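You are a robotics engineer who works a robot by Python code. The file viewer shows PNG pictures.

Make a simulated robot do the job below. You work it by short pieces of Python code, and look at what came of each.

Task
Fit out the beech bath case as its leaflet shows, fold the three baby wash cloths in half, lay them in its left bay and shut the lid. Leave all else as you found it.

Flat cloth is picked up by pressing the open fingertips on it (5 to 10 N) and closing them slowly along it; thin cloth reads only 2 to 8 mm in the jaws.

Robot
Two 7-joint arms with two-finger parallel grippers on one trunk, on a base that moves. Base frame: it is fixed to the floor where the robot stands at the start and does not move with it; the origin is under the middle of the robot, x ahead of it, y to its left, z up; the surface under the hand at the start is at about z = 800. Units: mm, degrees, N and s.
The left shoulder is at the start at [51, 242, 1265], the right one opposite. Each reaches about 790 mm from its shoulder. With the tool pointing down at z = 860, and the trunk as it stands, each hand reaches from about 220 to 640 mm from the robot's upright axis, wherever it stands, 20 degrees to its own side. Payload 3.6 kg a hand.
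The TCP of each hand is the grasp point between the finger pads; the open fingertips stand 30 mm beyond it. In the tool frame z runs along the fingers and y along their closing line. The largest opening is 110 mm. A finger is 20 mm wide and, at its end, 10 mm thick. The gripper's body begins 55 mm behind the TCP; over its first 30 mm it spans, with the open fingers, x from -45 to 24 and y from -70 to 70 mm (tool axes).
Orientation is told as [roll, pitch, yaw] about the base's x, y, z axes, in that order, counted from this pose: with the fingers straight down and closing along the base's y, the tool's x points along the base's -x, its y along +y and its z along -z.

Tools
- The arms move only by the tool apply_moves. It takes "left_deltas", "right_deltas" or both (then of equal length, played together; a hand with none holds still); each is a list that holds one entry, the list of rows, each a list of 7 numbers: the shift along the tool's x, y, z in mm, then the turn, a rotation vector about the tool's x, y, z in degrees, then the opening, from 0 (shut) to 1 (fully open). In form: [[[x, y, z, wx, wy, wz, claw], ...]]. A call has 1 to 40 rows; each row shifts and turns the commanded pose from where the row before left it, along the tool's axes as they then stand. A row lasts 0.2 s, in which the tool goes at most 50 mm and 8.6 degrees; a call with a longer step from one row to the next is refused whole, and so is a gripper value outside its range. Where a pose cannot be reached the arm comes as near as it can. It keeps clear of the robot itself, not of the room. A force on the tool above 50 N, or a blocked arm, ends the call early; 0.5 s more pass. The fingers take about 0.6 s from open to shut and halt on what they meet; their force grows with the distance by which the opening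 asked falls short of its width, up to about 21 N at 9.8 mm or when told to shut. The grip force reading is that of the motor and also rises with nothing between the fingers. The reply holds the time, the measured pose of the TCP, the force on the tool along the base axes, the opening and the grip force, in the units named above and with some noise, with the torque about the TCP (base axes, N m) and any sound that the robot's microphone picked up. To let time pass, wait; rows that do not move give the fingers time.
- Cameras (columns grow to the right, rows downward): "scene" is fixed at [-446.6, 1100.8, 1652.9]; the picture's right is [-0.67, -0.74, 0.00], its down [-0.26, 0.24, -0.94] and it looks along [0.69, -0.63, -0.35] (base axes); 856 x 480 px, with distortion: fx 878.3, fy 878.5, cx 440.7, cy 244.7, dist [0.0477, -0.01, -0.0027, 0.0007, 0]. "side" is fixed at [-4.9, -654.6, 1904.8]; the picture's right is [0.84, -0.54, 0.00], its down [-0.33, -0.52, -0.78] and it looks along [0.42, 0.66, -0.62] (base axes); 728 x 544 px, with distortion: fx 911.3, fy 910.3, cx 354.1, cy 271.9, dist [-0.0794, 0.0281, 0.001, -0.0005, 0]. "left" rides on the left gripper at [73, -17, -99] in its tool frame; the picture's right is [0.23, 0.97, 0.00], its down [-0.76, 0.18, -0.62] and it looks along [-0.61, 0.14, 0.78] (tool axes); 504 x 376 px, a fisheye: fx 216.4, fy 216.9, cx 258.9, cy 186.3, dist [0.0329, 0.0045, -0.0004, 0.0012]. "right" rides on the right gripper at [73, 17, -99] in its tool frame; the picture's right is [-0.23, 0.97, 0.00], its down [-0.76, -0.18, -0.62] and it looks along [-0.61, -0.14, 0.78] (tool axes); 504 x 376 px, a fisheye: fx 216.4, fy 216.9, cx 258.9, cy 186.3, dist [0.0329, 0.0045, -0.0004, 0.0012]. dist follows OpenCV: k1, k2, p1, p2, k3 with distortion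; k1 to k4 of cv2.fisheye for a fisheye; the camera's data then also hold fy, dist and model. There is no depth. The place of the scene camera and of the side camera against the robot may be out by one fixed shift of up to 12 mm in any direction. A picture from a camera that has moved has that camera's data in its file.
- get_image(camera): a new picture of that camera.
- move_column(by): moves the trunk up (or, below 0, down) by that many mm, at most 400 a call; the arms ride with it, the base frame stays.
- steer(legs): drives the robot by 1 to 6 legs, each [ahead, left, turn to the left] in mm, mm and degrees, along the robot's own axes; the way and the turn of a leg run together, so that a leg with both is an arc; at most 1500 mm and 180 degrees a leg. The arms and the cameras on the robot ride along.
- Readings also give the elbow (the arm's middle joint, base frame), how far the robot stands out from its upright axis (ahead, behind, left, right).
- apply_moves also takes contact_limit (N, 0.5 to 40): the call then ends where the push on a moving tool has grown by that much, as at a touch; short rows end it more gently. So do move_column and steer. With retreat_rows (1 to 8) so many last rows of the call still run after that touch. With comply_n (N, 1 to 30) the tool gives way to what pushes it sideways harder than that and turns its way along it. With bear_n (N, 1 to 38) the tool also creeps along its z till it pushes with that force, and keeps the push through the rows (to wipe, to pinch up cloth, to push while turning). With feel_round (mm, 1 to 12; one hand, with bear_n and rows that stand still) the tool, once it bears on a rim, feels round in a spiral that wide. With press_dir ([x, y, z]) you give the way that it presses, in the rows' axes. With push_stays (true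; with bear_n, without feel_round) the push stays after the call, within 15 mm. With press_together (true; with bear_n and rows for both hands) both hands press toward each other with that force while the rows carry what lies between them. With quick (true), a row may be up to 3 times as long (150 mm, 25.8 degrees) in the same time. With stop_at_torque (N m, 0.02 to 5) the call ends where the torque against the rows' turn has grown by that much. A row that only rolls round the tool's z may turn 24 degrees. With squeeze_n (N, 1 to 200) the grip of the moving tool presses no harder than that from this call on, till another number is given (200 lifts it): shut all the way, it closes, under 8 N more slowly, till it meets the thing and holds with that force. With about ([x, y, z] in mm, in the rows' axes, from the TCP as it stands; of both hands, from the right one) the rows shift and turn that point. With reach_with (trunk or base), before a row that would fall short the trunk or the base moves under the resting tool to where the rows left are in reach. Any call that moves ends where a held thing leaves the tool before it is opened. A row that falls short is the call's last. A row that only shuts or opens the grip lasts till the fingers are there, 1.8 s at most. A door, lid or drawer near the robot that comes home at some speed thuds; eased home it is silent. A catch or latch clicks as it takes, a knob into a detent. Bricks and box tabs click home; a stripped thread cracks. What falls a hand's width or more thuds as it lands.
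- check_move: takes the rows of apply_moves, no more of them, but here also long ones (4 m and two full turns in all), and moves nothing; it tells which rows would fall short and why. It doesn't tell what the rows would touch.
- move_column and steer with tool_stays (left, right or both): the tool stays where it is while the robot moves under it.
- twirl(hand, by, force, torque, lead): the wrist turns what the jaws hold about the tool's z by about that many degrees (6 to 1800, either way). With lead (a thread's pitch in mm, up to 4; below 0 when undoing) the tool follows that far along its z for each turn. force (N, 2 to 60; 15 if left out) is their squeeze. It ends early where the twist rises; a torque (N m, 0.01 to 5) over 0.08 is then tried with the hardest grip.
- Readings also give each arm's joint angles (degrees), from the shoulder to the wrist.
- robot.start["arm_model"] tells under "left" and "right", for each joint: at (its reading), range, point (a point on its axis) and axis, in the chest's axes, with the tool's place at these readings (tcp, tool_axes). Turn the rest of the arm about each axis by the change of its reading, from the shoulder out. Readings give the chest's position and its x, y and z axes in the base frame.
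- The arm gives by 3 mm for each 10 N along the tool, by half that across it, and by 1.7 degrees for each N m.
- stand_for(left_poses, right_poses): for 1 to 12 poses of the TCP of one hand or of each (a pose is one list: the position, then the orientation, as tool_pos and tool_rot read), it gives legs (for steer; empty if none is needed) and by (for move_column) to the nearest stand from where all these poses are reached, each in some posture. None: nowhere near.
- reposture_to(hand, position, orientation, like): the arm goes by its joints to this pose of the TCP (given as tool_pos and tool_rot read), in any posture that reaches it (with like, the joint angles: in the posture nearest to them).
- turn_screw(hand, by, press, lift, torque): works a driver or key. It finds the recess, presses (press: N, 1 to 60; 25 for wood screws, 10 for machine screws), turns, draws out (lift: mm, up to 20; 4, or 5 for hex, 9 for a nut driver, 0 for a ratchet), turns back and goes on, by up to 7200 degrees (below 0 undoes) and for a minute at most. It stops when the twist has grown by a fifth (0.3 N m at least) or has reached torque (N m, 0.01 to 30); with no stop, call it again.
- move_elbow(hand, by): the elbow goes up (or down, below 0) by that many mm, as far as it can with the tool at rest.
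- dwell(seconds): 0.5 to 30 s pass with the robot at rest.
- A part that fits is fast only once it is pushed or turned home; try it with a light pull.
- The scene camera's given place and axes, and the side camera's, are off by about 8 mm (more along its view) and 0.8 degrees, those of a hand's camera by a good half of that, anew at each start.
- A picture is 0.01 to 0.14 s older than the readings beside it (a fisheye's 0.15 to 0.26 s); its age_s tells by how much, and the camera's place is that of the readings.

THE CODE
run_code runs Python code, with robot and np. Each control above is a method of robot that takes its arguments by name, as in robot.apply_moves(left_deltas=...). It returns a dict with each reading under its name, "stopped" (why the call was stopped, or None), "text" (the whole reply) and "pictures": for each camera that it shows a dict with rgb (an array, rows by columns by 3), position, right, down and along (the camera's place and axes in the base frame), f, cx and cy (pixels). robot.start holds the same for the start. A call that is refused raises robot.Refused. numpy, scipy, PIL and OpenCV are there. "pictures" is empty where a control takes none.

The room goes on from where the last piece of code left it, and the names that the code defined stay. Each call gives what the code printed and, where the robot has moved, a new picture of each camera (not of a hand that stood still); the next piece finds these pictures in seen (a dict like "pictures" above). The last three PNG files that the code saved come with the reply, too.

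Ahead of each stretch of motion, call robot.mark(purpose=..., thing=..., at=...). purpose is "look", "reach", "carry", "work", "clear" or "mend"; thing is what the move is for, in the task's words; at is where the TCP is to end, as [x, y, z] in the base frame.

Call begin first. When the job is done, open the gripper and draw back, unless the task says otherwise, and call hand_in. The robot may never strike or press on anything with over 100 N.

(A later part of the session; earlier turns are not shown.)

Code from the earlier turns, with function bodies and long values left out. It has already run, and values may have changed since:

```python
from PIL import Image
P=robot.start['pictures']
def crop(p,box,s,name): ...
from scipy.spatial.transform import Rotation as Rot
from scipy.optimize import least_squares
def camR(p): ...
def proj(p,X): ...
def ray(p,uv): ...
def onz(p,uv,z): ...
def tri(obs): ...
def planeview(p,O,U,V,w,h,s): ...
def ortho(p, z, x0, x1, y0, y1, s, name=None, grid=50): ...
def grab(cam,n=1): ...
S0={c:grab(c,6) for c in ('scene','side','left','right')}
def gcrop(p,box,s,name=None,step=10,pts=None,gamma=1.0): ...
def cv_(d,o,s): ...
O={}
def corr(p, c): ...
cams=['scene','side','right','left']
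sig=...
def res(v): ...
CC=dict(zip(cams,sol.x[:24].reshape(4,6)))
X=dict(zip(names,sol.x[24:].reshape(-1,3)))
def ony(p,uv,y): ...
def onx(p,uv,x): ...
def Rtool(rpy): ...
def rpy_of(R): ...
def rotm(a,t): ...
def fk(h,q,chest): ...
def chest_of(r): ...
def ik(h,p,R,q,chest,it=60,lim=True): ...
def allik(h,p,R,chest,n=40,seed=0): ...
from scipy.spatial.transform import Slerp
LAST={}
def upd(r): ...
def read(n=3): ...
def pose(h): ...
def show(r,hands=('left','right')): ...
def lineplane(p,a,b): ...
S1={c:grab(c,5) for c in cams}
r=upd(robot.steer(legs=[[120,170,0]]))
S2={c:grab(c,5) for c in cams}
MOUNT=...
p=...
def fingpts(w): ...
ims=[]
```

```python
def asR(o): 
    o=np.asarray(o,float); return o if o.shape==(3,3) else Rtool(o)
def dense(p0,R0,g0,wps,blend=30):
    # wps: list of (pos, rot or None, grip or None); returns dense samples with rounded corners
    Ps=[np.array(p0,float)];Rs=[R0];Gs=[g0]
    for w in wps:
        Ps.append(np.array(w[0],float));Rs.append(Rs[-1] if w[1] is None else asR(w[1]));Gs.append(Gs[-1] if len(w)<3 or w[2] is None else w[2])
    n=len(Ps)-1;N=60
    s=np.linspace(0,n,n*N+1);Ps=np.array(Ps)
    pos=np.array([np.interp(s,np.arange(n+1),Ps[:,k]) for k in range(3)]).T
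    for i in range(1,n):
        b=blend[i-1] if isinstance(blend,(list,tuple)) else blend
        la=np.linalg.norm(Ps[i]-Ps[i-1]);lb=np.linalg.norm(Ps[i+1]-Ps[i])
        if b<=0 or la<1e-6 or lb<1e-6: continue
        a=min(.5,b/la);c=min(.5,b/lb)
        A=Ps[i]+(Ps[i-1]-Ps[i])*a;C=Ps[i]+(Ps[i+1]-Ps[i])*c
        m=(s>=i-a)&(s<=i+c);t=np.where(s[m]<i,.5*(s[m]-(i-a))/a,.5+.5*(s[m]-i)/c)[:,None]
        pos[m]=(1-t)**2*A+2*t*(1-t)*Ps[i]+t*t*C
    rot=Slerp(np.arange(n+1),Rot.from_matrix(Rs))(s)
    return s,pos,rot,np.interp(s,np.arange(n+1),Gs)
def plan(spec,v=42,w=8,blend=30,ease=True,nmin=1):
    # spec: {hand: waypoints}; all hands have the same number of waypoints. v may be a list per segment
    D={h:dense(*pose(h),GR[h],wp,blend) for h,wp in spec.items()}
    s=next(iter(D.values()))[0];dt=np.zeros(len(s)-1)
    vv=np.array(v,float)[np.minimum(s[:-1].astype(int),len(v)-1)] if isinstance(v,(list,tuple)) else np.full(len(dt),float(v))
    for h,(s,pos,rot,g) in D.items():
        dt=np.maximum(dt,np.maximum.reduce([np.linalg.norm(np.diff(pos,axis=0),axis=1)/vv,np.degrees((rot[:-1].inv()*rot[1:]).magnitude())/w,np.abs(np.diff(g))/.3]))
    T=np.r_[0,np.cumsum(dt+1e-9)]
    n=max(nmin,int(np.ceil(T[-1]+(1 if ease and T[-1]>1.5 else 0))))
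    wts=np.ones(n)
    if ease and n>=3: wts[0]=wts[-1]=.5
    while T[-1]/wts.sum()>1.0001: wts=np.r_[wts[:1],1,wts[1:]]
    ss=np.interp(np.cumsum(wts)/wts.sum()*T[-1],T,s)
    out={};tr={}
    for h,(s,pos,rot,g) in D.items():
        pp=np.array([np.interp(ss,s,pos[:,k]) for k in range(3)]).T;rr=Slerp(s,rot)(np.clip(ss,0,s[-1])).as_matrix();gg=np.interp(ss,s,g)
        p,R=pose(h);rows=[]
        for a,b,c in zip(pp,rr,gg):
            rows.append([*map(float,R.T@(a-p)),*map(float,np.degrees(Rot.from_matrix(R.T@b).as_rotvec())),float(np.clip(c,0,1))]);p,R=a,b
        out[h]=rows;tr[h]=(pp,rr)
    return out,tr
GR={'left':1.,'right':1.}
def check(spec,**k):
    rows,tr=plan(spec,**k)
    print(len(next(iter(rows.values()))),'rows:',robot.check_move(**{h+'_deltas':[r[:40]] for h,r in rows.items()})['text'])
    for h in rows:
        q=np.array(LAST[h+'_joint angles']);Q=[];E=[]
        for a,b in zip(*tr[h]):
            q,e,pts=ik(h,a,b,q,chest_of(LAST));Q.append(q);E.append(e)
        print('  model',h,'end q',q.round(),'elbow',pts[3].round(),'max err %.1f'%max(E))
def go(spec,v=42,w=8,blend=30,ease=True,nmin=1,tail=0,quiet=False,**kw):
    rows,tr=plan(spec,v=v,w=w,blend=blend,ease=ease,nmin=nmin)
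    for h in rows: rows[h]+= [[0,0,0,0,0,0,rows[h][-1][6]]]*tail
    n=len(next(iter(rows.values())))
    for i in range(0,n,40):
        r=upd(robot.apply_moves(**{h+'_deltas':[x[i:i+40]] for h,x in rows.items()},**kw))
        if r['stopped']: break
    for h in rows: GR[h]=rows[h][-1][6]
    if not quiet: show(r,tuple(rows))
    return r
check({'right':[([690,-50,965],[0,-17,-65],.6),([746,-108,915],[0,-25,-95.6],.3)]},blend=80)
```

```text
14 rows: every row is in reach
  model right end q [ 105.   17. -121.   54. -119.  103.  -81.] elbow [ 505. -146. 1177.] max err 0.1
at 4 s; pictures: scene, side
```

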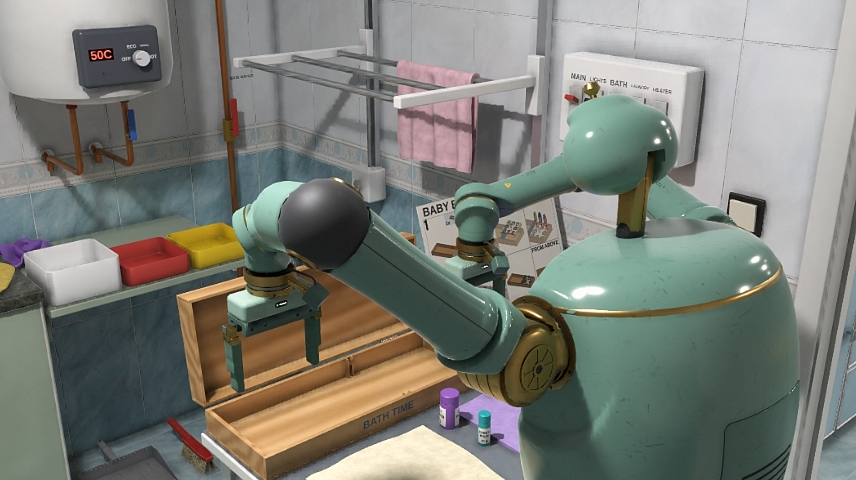

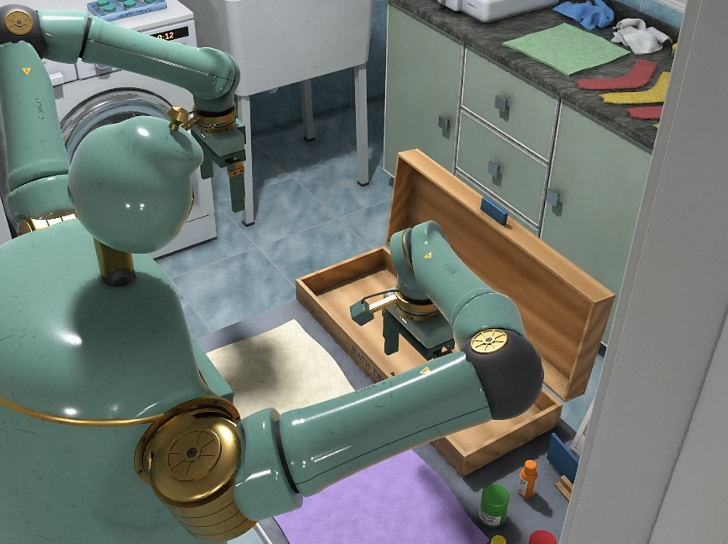

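```python
def rowsto(h,wps):
    p,R=pose(h);rows=[]
    for a,o in wps:
        a=np.array(a,float);b=asR(o)
        rows.append([*map(float,R.T@(a-p)),*map(float,np.degrees(Rot.from_matrix(R.T@b).as_rotvec())),1.]);p,R=a,b
    return rows
def chk(h,wps): print(robot.check_move(**{h+'_deltas':[rowsto(h,wps)]})['text'])
chk('right',[([748,-90,915],[0,-25,-95.6]),([748.5,-106,862],[0,-25,-95.6]),([748.5,-106,930],[0,-25,-95.6]),([690,60,930],[0,-25,-45]),([698,208,920],[0,-25,0]),([698,208,858],[0,-25,0])])
robot.mark(purpose='reach',thing='divider',at=[748.5,-106,862])
r=go({'right':[([690,-35,965],[0,-17,-65],.6),([748,-92,913],[0,-25,-95.6],.3)]},blend=80)
S3={c:grab(c,4) for c in ('right','side','scene')}
gcrop(S3['right'],(100,0,420,260),4.5,'a.png',gamma=.8)
```

```text
every row is in reach
t 7.7 stopped None
right [748.  -91.8 913.3] [ -0.1 -25.3 -95.8] [ 0.3 -0.1  2. ] T [0.12, 0.03, -0.01] w 33.4 gf 0.1 q [ 105   15 -122   52 -118  104  -81] el [ 509. -132. 1175.]
    ["right joints allow a turn about the tool's z of: [270.0, -90.0]"]
at 8 s; pictures: scene, right, side, a.png
```

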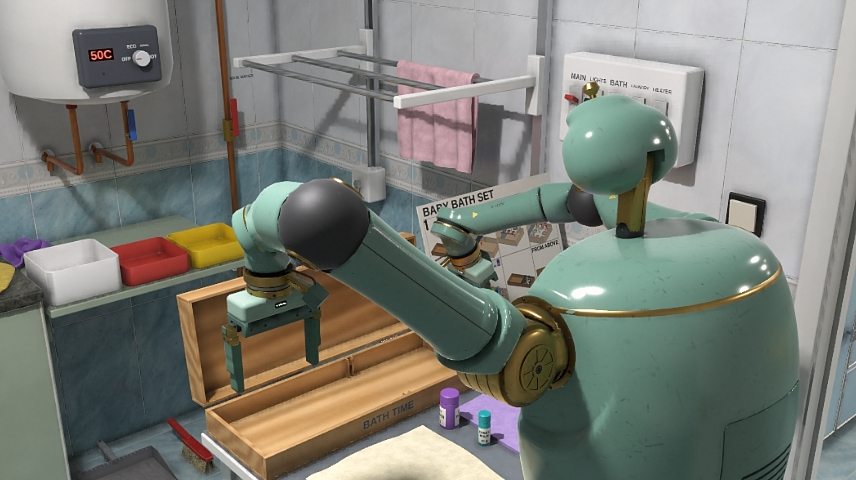

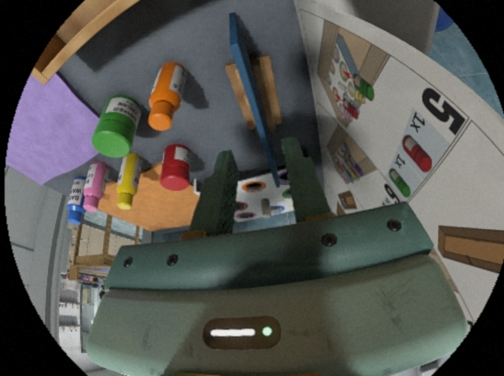

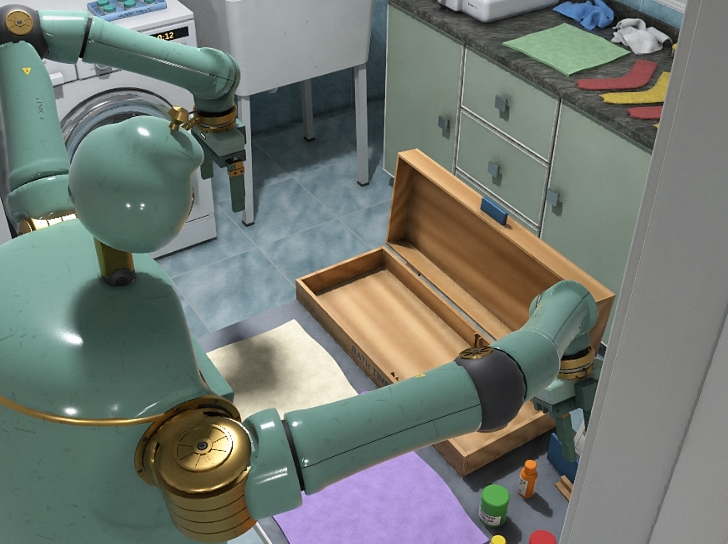

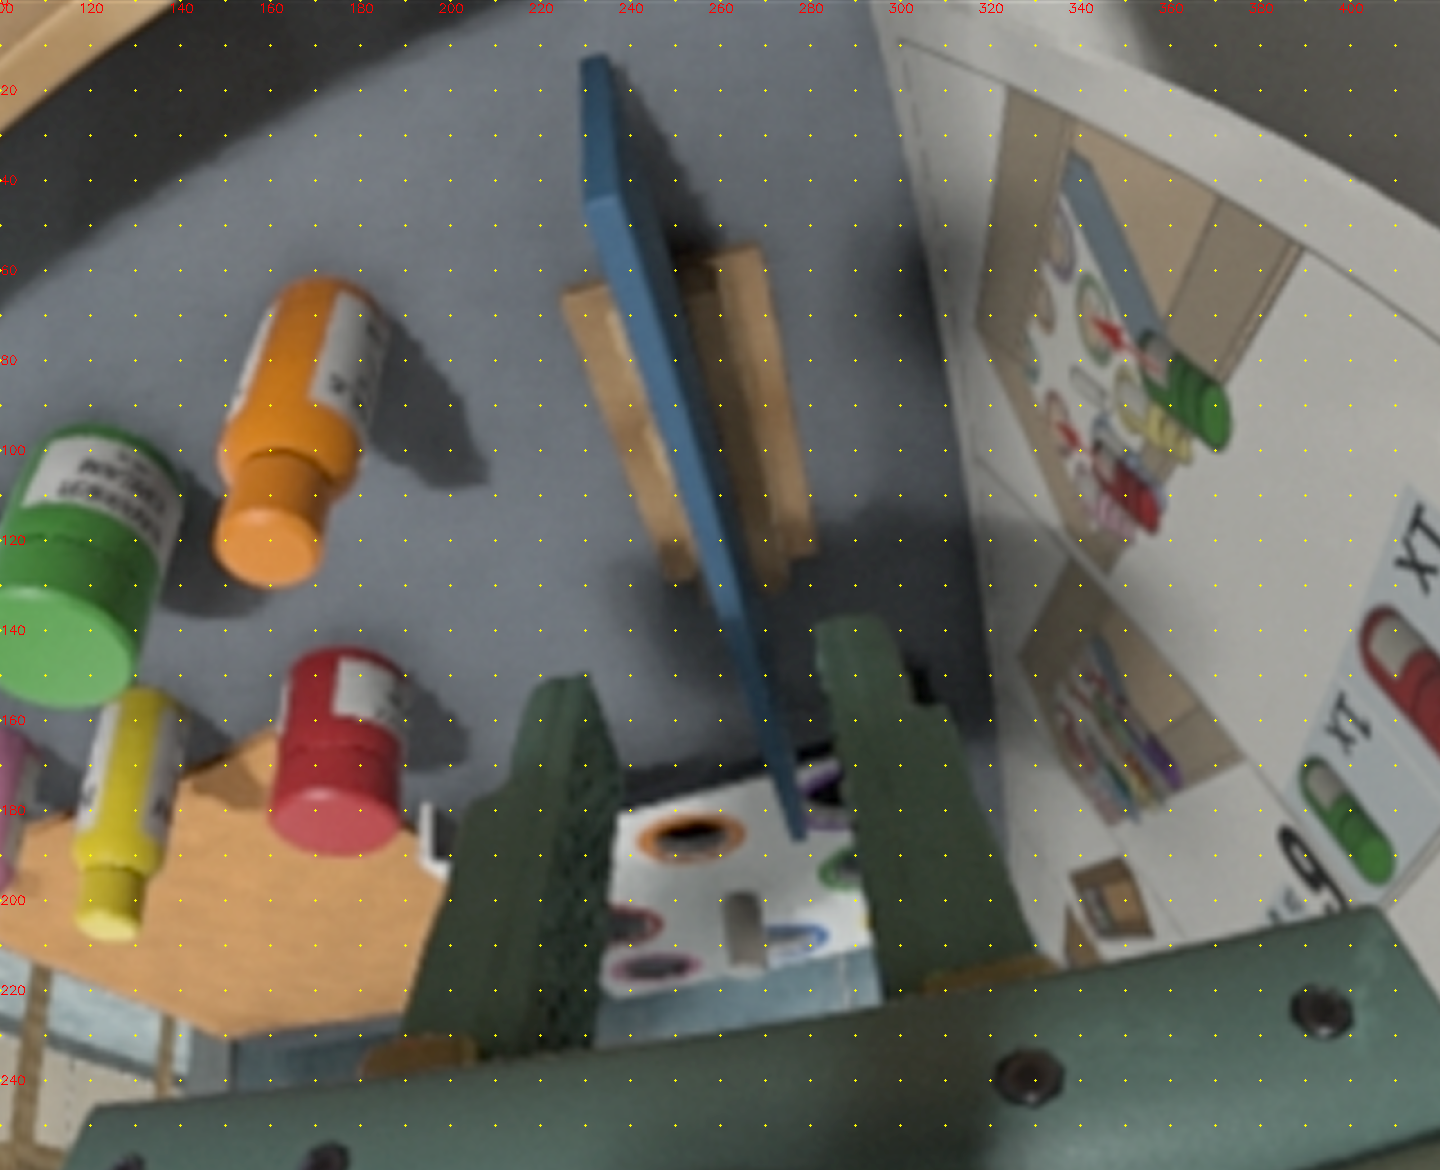

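```python
Vl=-np.array([np.sin(np.radians(19)),0,np.cos(np.radians(19))])
Ol=np.array([797,-20,800])-Vl*350
pv=lambda p,s=3:planeview(p,Ol,[0,-1,0],Vl,460,360,s)
Image.fromarray(pv(corr(grab('scene',8),CC['scene']))).save('a.png')
Image.fromarray(pv(corr(S2['scene'],CC['scene']))).save('b.png')
im=np.hstack([pv(corr(S3['right'],CC['right']),2.2)[:,:700],pv(corr(S2['right'],CC['right']),2.2)[:,500:]])
Image.fromarray((255*(im/255.)**.7).astype(np.uint8)).save('c.png')
```

```text
at 8 s; pictures: a.png, b.png, c.png
```

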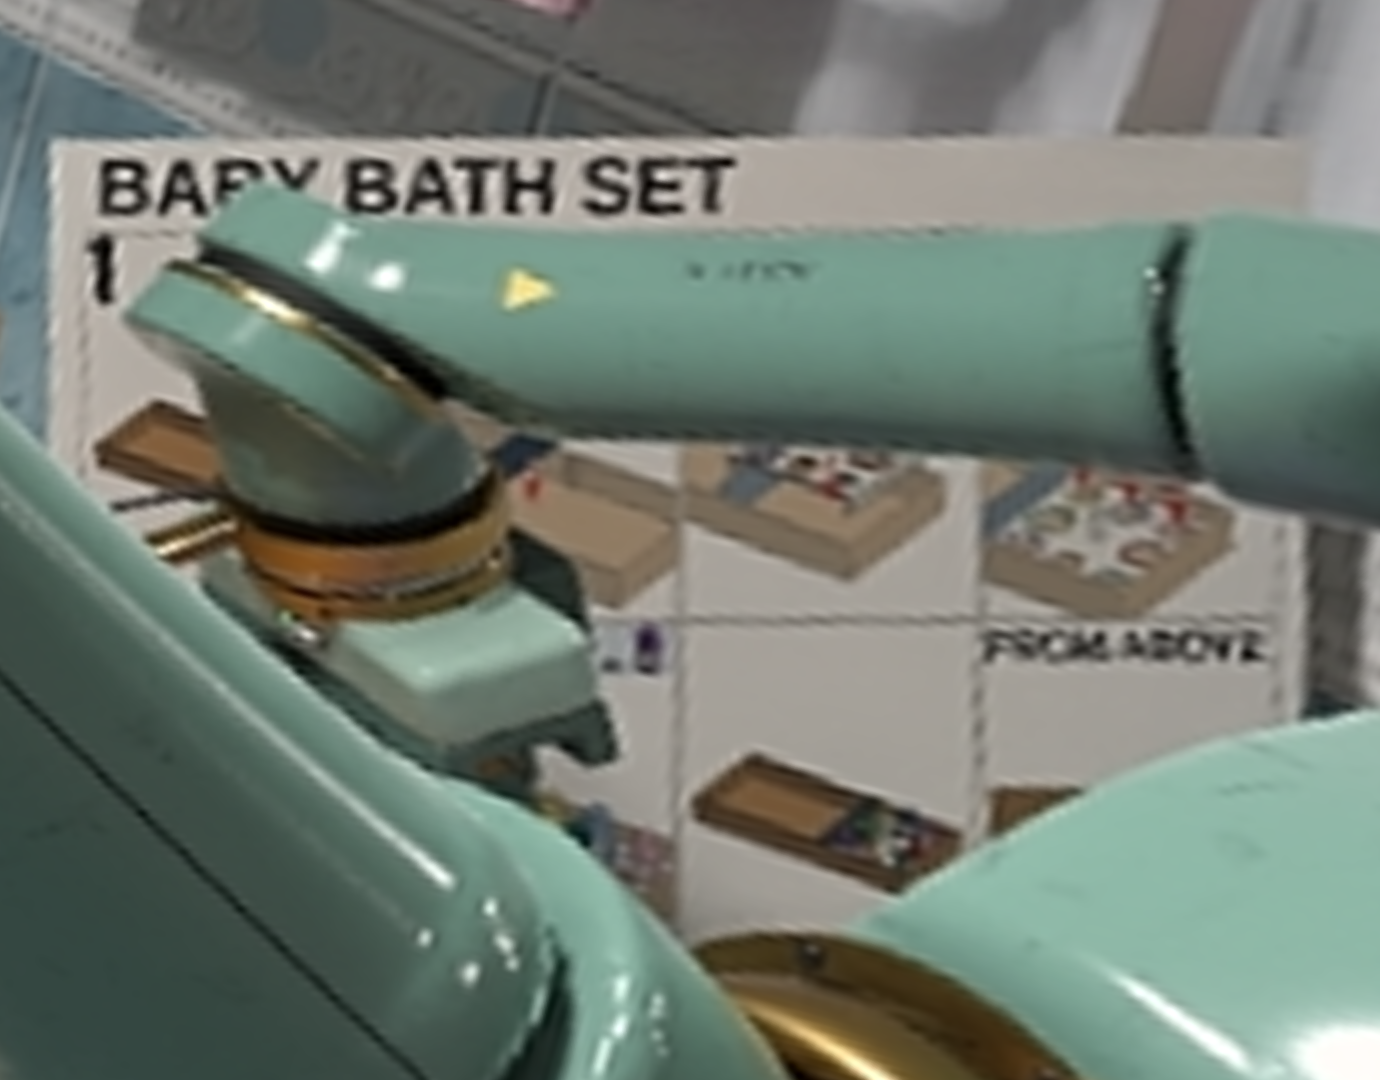

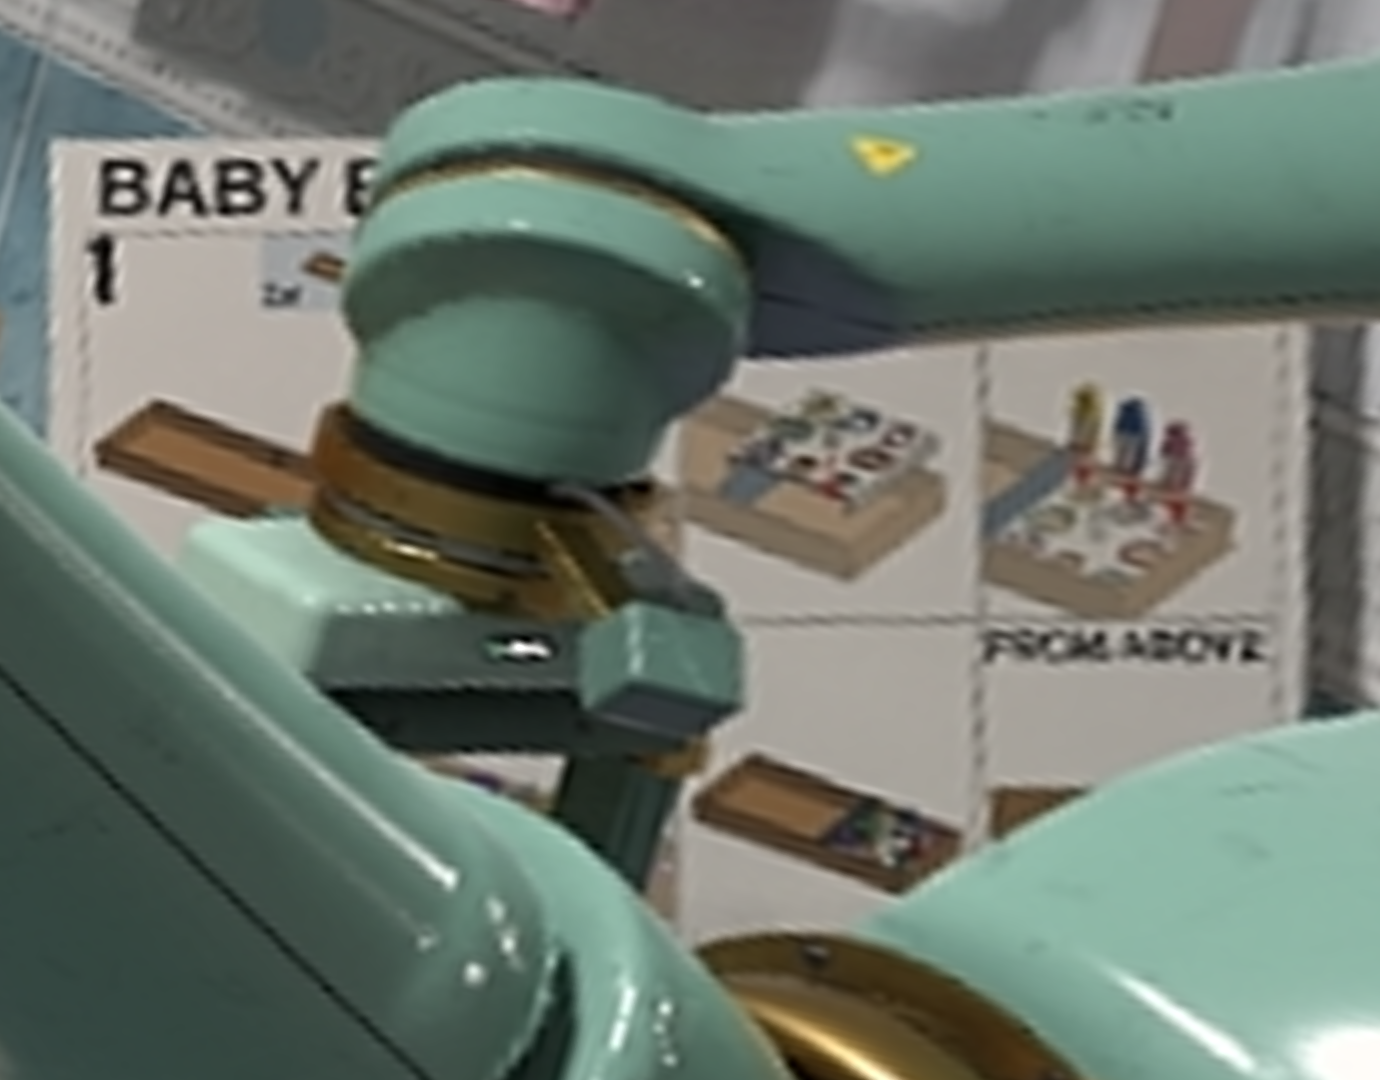

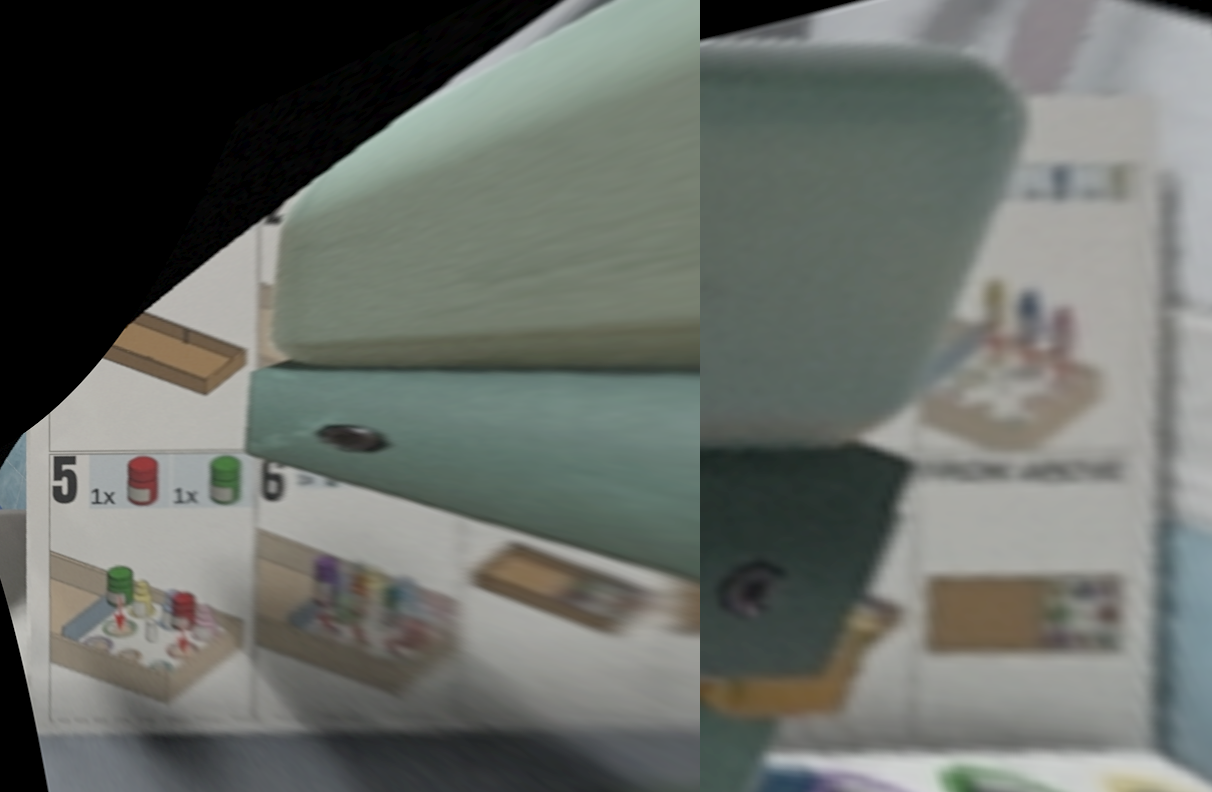

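```python
for h,sg in(('right',1),('left',-1)):
    al=np.array([-0.6057,-sg*0.1421,0.7829]);al/=np.linalg.norm(al)
    rt=np.cross([0,0,1],al)*-1;rt/=np.linalg.norm(rt)
    if rt[1]<0: rt=-rt
    MOUNT[h].update(position=np.array([73.2,sg*17.05,-99.1]),along=al,right=rt,down=np.cross(al,rt));print(np.round(camR(MOUNT[h]),3).tolist())
def toolof(h,p):
    u,_,vt=np.linalg.svd(camR(p));Rc=u@vt
    R=Rc.T@camR(MOUNT[h]);return p['position']-R@MOUNT[h]['position'],R
def handcam(h,p,c=None,d=None):
    t,R=toolof(h,p)
    if d is not None: t=t+d[:3];R=Rot.from_rotvec(np.radians(d[3:])).as_matrix()@R
    m=corr(MOUNT[h],CC[h] if c is None else c);q=dict(p)
    q['position']=t+R@m['position']
    for k in('right','down','along'):q[k]=R@m[k]
    return q
V={}
V['scene0']=('scene',S0['scene'],O['scene']);V['side0']=('side',S0['side'],O['side']);V['r0']=('right',S0['right'],O['right']);V['l0']=('left',S0['left'],O['left'])
V['r3']=('right',S3['right'],cv_(dict(dTL=(598,200),dBL=(594,56),dTR=(798,838),orange=(267,547),green=(58,647),red=(335,822),yellow=(107,925),horange=(691,838),hpink=(654,967)),(100,0),4.5))
FING={'right':[([10,-55,30],(181.7,161.0)),([-10,-55,30],(191.5,181.3)),([10,55,30],(336.9,128.6)),([-10,55,30],(338.2,153.3)),([10,-16.7,30],(100+587/4.5,673/4.5)),([10,16.7,30],(100+817/4.5,623/4.5))],
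 'left':[([10,-55,30],(182.8,128.2)),([-10,-55,30],(181.0,153.0)),([10,55,30],(341.7,160.0)),([-10,55,30],(331.8,181.0))]}
def ov(h,p,box,s,name,ks=None):
    q=handcam(h,p) if h in MOUNT else corr(p,CC[h])
    return gcrop(p,box,s,name,pts=proj(q,np.array([X[k] for k in (ks or X)])),gamma=.85)
gcrop(S2['right'],(30,30,260,250),6,'a.png',gamma=.8)
gcrop(S2['right'],(280,40,504,230),6.5,'b.png',gamma=.9)
gcrop(S1['right'],(40,0,460,240),3.6,'c.png',gamma=.9)
```

```text
[[-0.228, 0.974, -0.0], [-0.762, -0.179, -0.622], [-0.606, -0.142, 0.783]]
[[0.228, 0.974, -0.0], [-0.762, 0.179, -0.622], [-0.606, 0.142, 0.783]]
at 8 s; pictures: a.png, b.png, c.png
```

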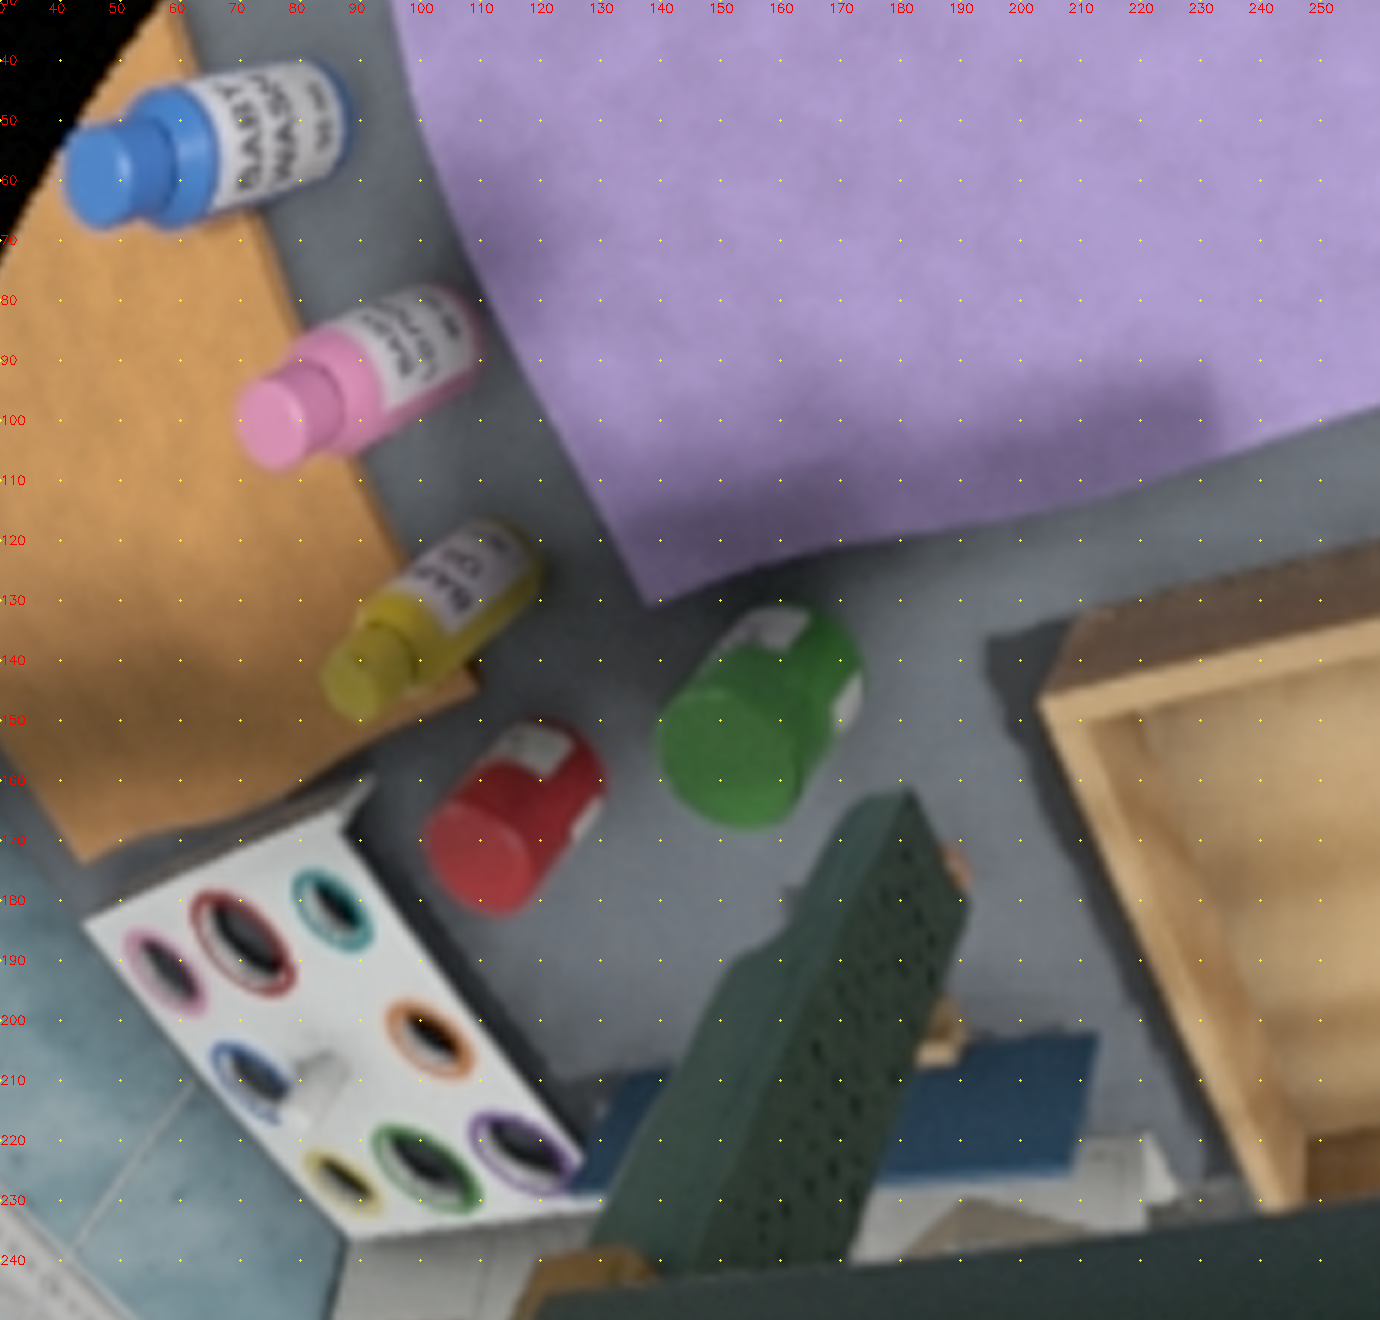

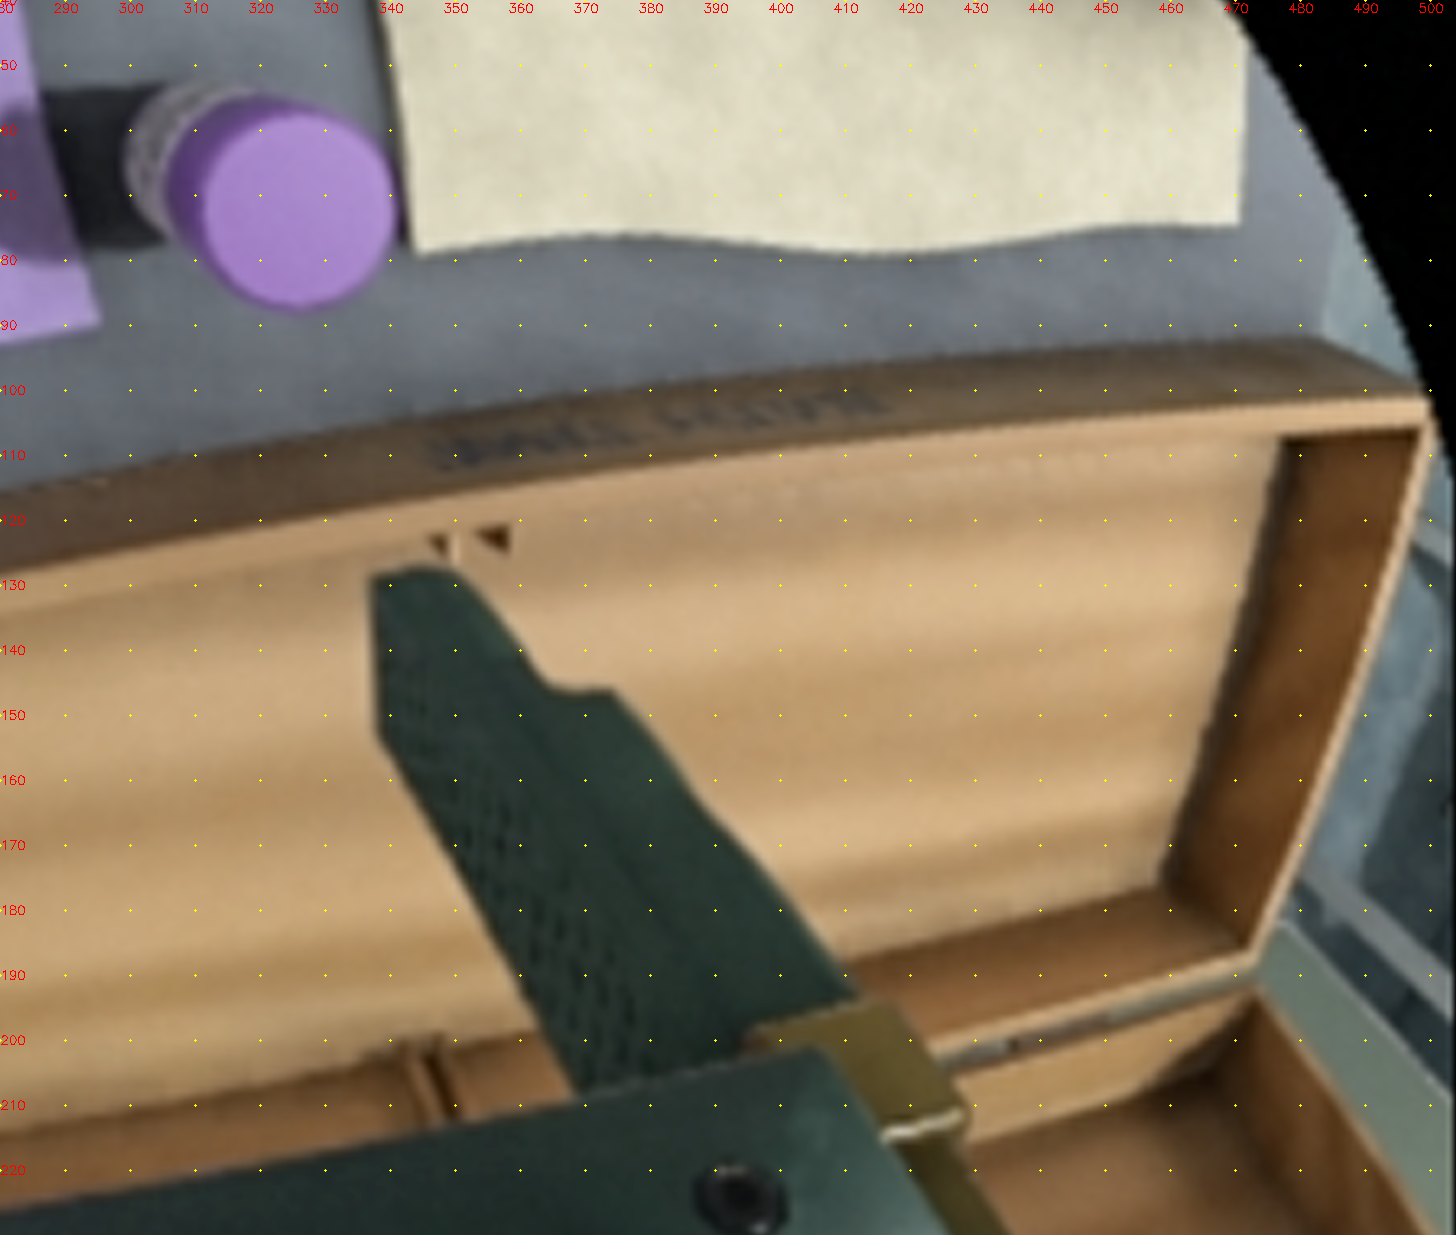

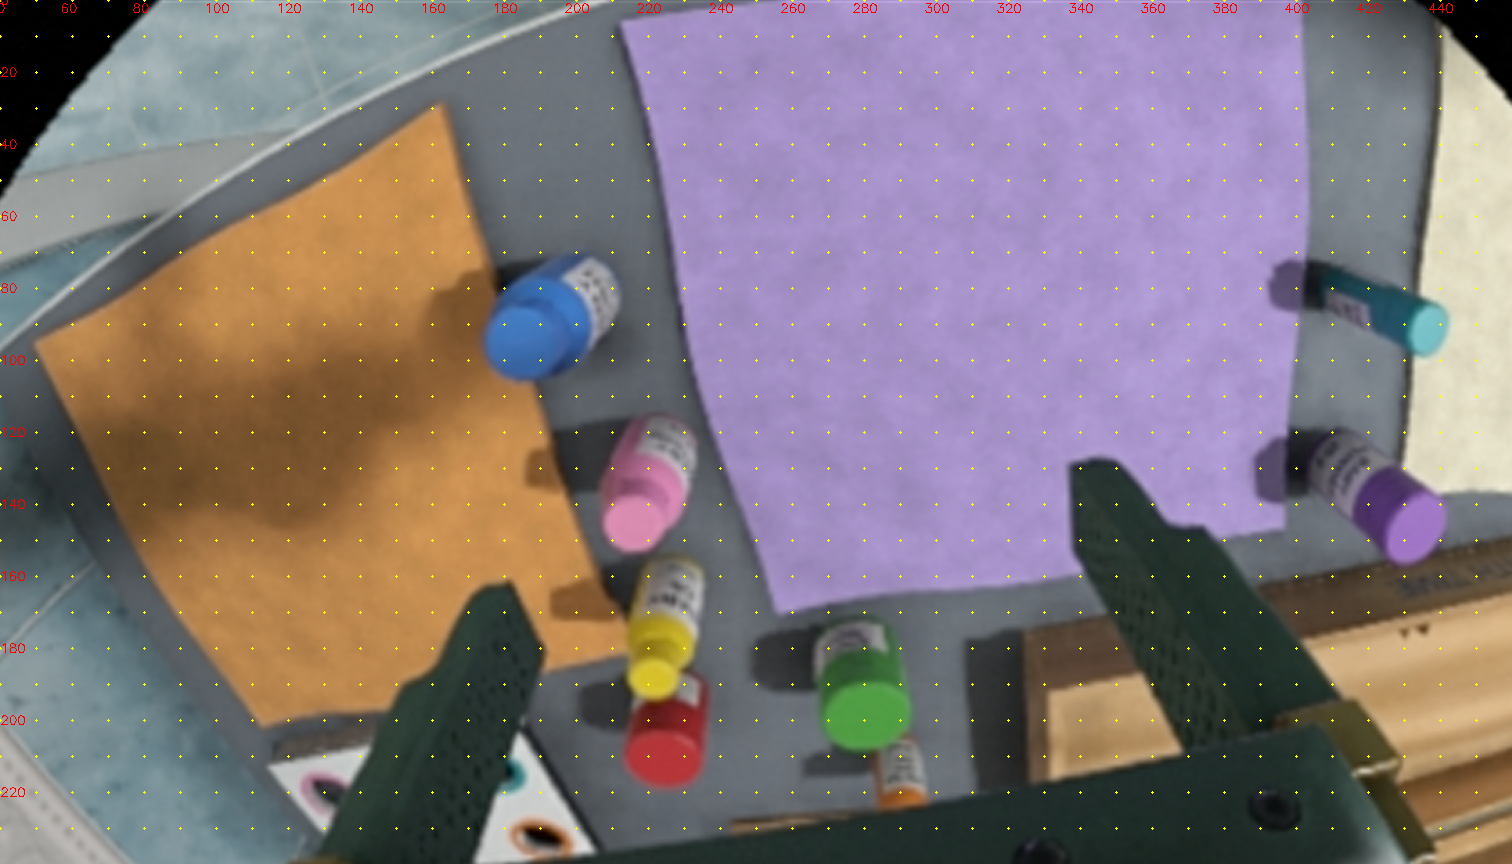

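```python
V['r2']=('right',S2['right'],{**cv_(dict(blue=(97,179),pink=(272,423),yellow=(352,680),red=(479,862),green=(729,758),puFR=(649,607),orFR=(85,865),rNR=(83,924),rNL=(328,808),rFR=(349,1239),hpink=(165,971),hred=(244,943),hteal=(333,910),horange=(431,1039),hpurple=(521,1154),hgreen=(427,1169),hyellow=(344,1183),cFR=(1038,703),dTL=(1072,1173),dBL=(1099,1034)),(30,30),6),
 **cv_(dict(purple=(299,211),puFL=(101,324),crFR=(416,256),crFL=(1240,225),cBL=(1256,962),lBLr=(1256,985)),(280,40),6.5)})
V['r1']=('right',S1['right'],cv_(dict(orNL=(442,101),orNR=(33,344),orFR=(263,727),puNR=(620,20),puFR=(777,615),puFL=(1285,527),blue=(520,343),pink=(632,523),yellow=(655,678),red=(663,759),green=(864,715),teal=(1426,327),purple=(1415,528),rNR=(267,765),horange=(541,838),cFR=(1032,690)),(40,0),3.6))
V['r0'][2].update(cv_(dict(orNR=(80,482)),(70,0),6));V['scene0'][2].update(cv_(dict(rFR=(738,101)),(420,270),5))
for k in V: V[k][2].pop('dBR',None)
V['r1'][2].pop('cFR')
PLANES=[(['cBL','cFL','cBR','cFR'],.3),(['hblue','hgreen','horange','hpink','hpurple','hred','hteal','hyellow','rNL','rNR','rFR'],.3),(['puFR','puNR','puNL','orFR','orNL','orNR','crFL','crFR','crNL','crNR','puFL'],.7)]
DV={}
def vcam(k):
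    c,p,_=V[k];return handcam(c,p,d=DV.get(k)) if c in MOUNT else corr(p,CC[c])
def BA(verbose=True):
    from scipy.sparse import lil_matrix
    names=sorted({k for v in V.values() for k in v[2] if sum(k in u[2] for u in V.values())>=2})
    hv=[k for k in V if V[k][0] in MOUNT]
    X0=np.array([X[k] if k in X else tri([(vcam(j),V[j][2][k]) for j in V if k in V[j][2]])[0] for k in names])
    n0=24+6*len(hv);idx={k:i for i,k in enumerate(names)}
    def res(v):
        C=dict(zip(cams,v[:24].reshape(4,6)));D=dict(zip(hv,v[24:n0].reshape(-1,6)));Xs=v[n0:].reshape(-1,3);r=[]
        for j,(c,p,ob) in V.items():
            q=handcam(c,p,C[c],D[j]) if c in MOUNT else corr(p,C[c]);ks=[k for k in names if k in ob]
            r.append(((proj(q,Xs[[idx[k] for k in ks]])-np.array([ob[k] for k in ks]))/.35).ravel())
        for c in cams:r.append(C[c]/sig[c])
        for j in hv:r.append(D[j]/[1.8,1.8,1.8,.25,.25,.25])
        for h in FING:r.append(((proj(corr(MOUNT[h],C[h]),np.array([a for a,b in FING[h]]))-np.array([b for a,b in FING[h]]))/.35).ravel())
        for grp,sg in PLANES:
            z=np.array([Xs[idx[k]][2] for k in grp if k in idx]);r.append((z-z.mean())/sg)
        return np.concatenate(r)
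    v0=np.r_[np.concatenate([CC[c] for c in cams]),np.concatenate([DV.get(k,np.zeros(6)) for k in hv]),X0.ravel()]
    sol=least_squares(res,v0,loss='soft_l1',max_nfev=25)
    CC.update(zip(cams,sol.x[:24].reshape(4,6)));DV.update(zip(hv,sol.x[24:n0].reshape(-1,6)));X.update(zip(names,sol.x[n0:].reshape(-1,3)))
    for c in cams: print(c,np.round(CC[c],2).tolist())
    for j in hv: print(j,np.round(DV[j],2).tolist())
    if verbose:
        for k in names: print(k,X[k],[round(float(np.linalg.norm(proj(vcam(j),X[k])-V[j][2][k])),1) for j in V if k in V[j][2]])
BA()
def told(k,Xw):
    # where a true point lies in the arm's own reckoning, at the posture of view k
    h,p,_=V[k];t,R=toolof(h,p);d=DV[k]
    return t+(np.asarray(Xw)-t-d[:3])@Rot.from_rotvec(np.radians(d[3:])).as_matrix()
a,b,c=[told('r3',X[k]) for k in('dTL','dTR','dBL')];print(a,b,c,np.linalg.norm(a-b),np.degrees(np.arctan2(*(b-a)[[1,0]])))
```

```text
scene [3.49, -1.88, -12.79, 0.25, -0.23, -0.69]
side [5.45, 6.9, 1.94, 0.26, 0.2, -0.02]
right [-1.03, -1.5, 0.33, -0.24, 0.32, 0.36]
left [-4.14, -0.92, 4.5, 0.04, 0.39, 0.51]
r0 [0.24, -0.5, 0.94, 0.11, -0.06, -0.05]
l0 [-0.47, 0.46, -3.97, 0.18, 0.1, 0.05]
r3 [-0.37, 1.03, 1.11, 0.2, -0.08, -0.27]
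r2 [0.01, -0.14, 0.03, 0.06, -0.03, -0.05]
r1 [0.74, -0.61, -0.11, 0.16, -0.17, -0.08]
blue [ 423.8 -147.1  870.2] [0.2, 0.6, 0.2, 0.5, 0.1]
cBL [815.2 512.6 843.5] [1.0, 0.3, 0.2, 1.3, 0.2]
cBR [817.3   6.2 843.5] [0.5, 0.3]
cFL [618.8 510.9 843.5] [0.1, 0.3, 0.1, 0.3]
cFR [621.5   5.3 843.5] [0.5, 0.6, 0.5, 0.3]
crFL [584.2 460.6 800.4] [0.4, 0.2, 0.3, 0.1]
crFR [581.7 211.6 800.2] [0.2, 0.1]
crNL [333.1 466.1 800.6] [0.1, 0.1]
crNR [329.6 216.9 801.2] [0.2, 0.3]
dBL [756.2 -37.6 799. ] [0.5, 1.3, 0.1, 0.5]
dTL [756.1 -37.3 856.5] [0.2, 0.4, 0.5, 0.2, 0.1, 0.1]
dTR [ 736.6 -218.7  856.5] [0.0, 0.9, 0.2]
green [614.8 -75.8 844.7] [0.9, 0.4, 0.2, 0.4, 0.6, 0.1]
hblue [ 690.3 -390.   819.9] [0.2, 0.2]
hgreen [ 748.9 -331.3  819.9] [0.0, 0.2, 0.0, 0.2]
horange [ 690.1 -273.2  819.8] [0.0, 0.2, 0.1, 0.3, 0.3, 0.4]
hpink [ 631.8 -391.1  820. ] [0.2, 0.1, 0.3, 0.2]
hpurple [ 748.3 -272.6  819.9] [0.1, 0.1, 0.1, 0.1]
hred [ 632.3 -332.5  819.9] [0.1, 0.2, 0.3]
hteal [ 631.5 -273.7  819.9] [0.1, 0.3, 0.1]
hyellow [ 750.1 -390.8  819.9] [0.1, 0.0, 0.1]
lBLr [820.4 511.3 847.9] [0.8, 1.1, 0.1]
lBRr [824.4   6.2 848. ] [0.6, 0.4]
lTLb [ 885.4  512.3 1039.3] [0.2, 0.2]
lTLr [ 841.2  509.7 1040.9] [0.5, 1.9]
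orFR [ 585.7 -427.5  800.6] [0.3, 0.1, 0.1, 0.3]
orNL [ 336.1 -171.5  800.7] [0.0, 0.2, 0.2]
orNR [ 333.9 -422.4  800.8] [0.1, 0.1]
orange [685.5 -66.7 859.2] [0.2, 0.3, 0.2, 0.1]
pink [ 493.9 -135.7  863.7] [0.1, 0.9, 0.7, 0.3, 0.2]
puFL [585.9 141.3 800.8] [0.5, 0.1, 0.1, 0.6]
puFR [ 583.2 -107.4  800.9] [0.4, 0.1, 0.1, 0.1, 0.5]
puNL [334.6 146.6 800.8] [0.1, 0.1, 0.2]
puNR [ 331.5 -101.6  801. ] [0.3, 0.2, 0.2, 0.2]
purple [556.  169.7 862.6] [0.1, 0.1, 0.3, 0.4, 0.4, 0.2]
rFR [ 782.3 -421.2  819.9] [0.2, 0.3]
rNL [ 599.4 -242.3  820. ] [0.9, 0.2, 1.0]
rNR [ 600.5 -423.1  819.8] [0.7, 0.0, 0.4, 0.1]
red [ 620.8 -169.8  844.5] [0.3, 0.5, 0.3, 0.2, 0.3, 0.1, 0.3]
slotF [632.7 206.4 840.9] [0.1, 0.1]
tBL [ 856.7  290.  1043.9] [0.3, 0.2]
tBR [ 858.3  228.5 1044.5] [0.5, 0.4]
tTL [ 859.1  289.  1067.1] [0.8, 0.7]
tTR [ 859.6  229.1 1066. ] [0.1, 0.1]
tabNL [315.8 513.2 793.3] [0.1, 0.1]
teal [472.6 163.9 855.9] [0.2, 0.1, 0.3, 0.3, 0.4]
yellow [ 555.6 -148.1  869. ] [0.3, 0.3, 0.4, 0.2, 0.6, 0.3]
[756.2 -38.5 855.2] [ 737.5 -219.9  855.8] [756.1 -39.  797.7] 182.41338528866672 -95.88237600882478
at 8 s; pictures: none, as the robot has not moved
```

```python
def grip(h,g,n=1,**kw):
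    hs=(h,) if isinstance(h,str) else h
    r=upd(robot.apply_moves(**{x+'_deltas':[[[0,0,0,0,0,0,g]]*n] for x in hs},**kw))
    for x in hs: GR[x]=g
    show(r,hs);return r
r=go({'right':[([749.0,-108,858],[0,-25,-95.9],.22)]},v=25)
if not r['stopped']:
    r=grip('right',0.)
S4={c:grab(c,4) for c in ('right','side')}
gcrop(S4['right'],(130,0,400,260),5,'a.png',gamma=.8)
```

```text
t 8.9 stopped None
right [ 748.4 -108.   858.2] [  0.  -24.8 -95.8] [0.5 0.2 2.2] T [0.09, 0.06, -0.03] w 24.4 gf 0.1 q [  98   15 -121   48 -119   97  -79] el [ 508. -133. 1139.]
    ["right joints allow a turn about the tool's z of: [260.0, -90.0]"]
t 9.5 stopped None
right [ 748.8 -108.3  858.7] [  0.1 -24.9 -95.8] [ 0.7 -0.3  2.5] T [0.12, 0.0, -0.01] w 4.4 gf 21.0 q [  98   15 -121   47 -119   97  -79] el [ 508. -132. 1139.]
    ["right joints allow a turn about the tool's z of: [260.0, -90.0]"]
at 10 s; pictures: scene, right, side, a.png
```

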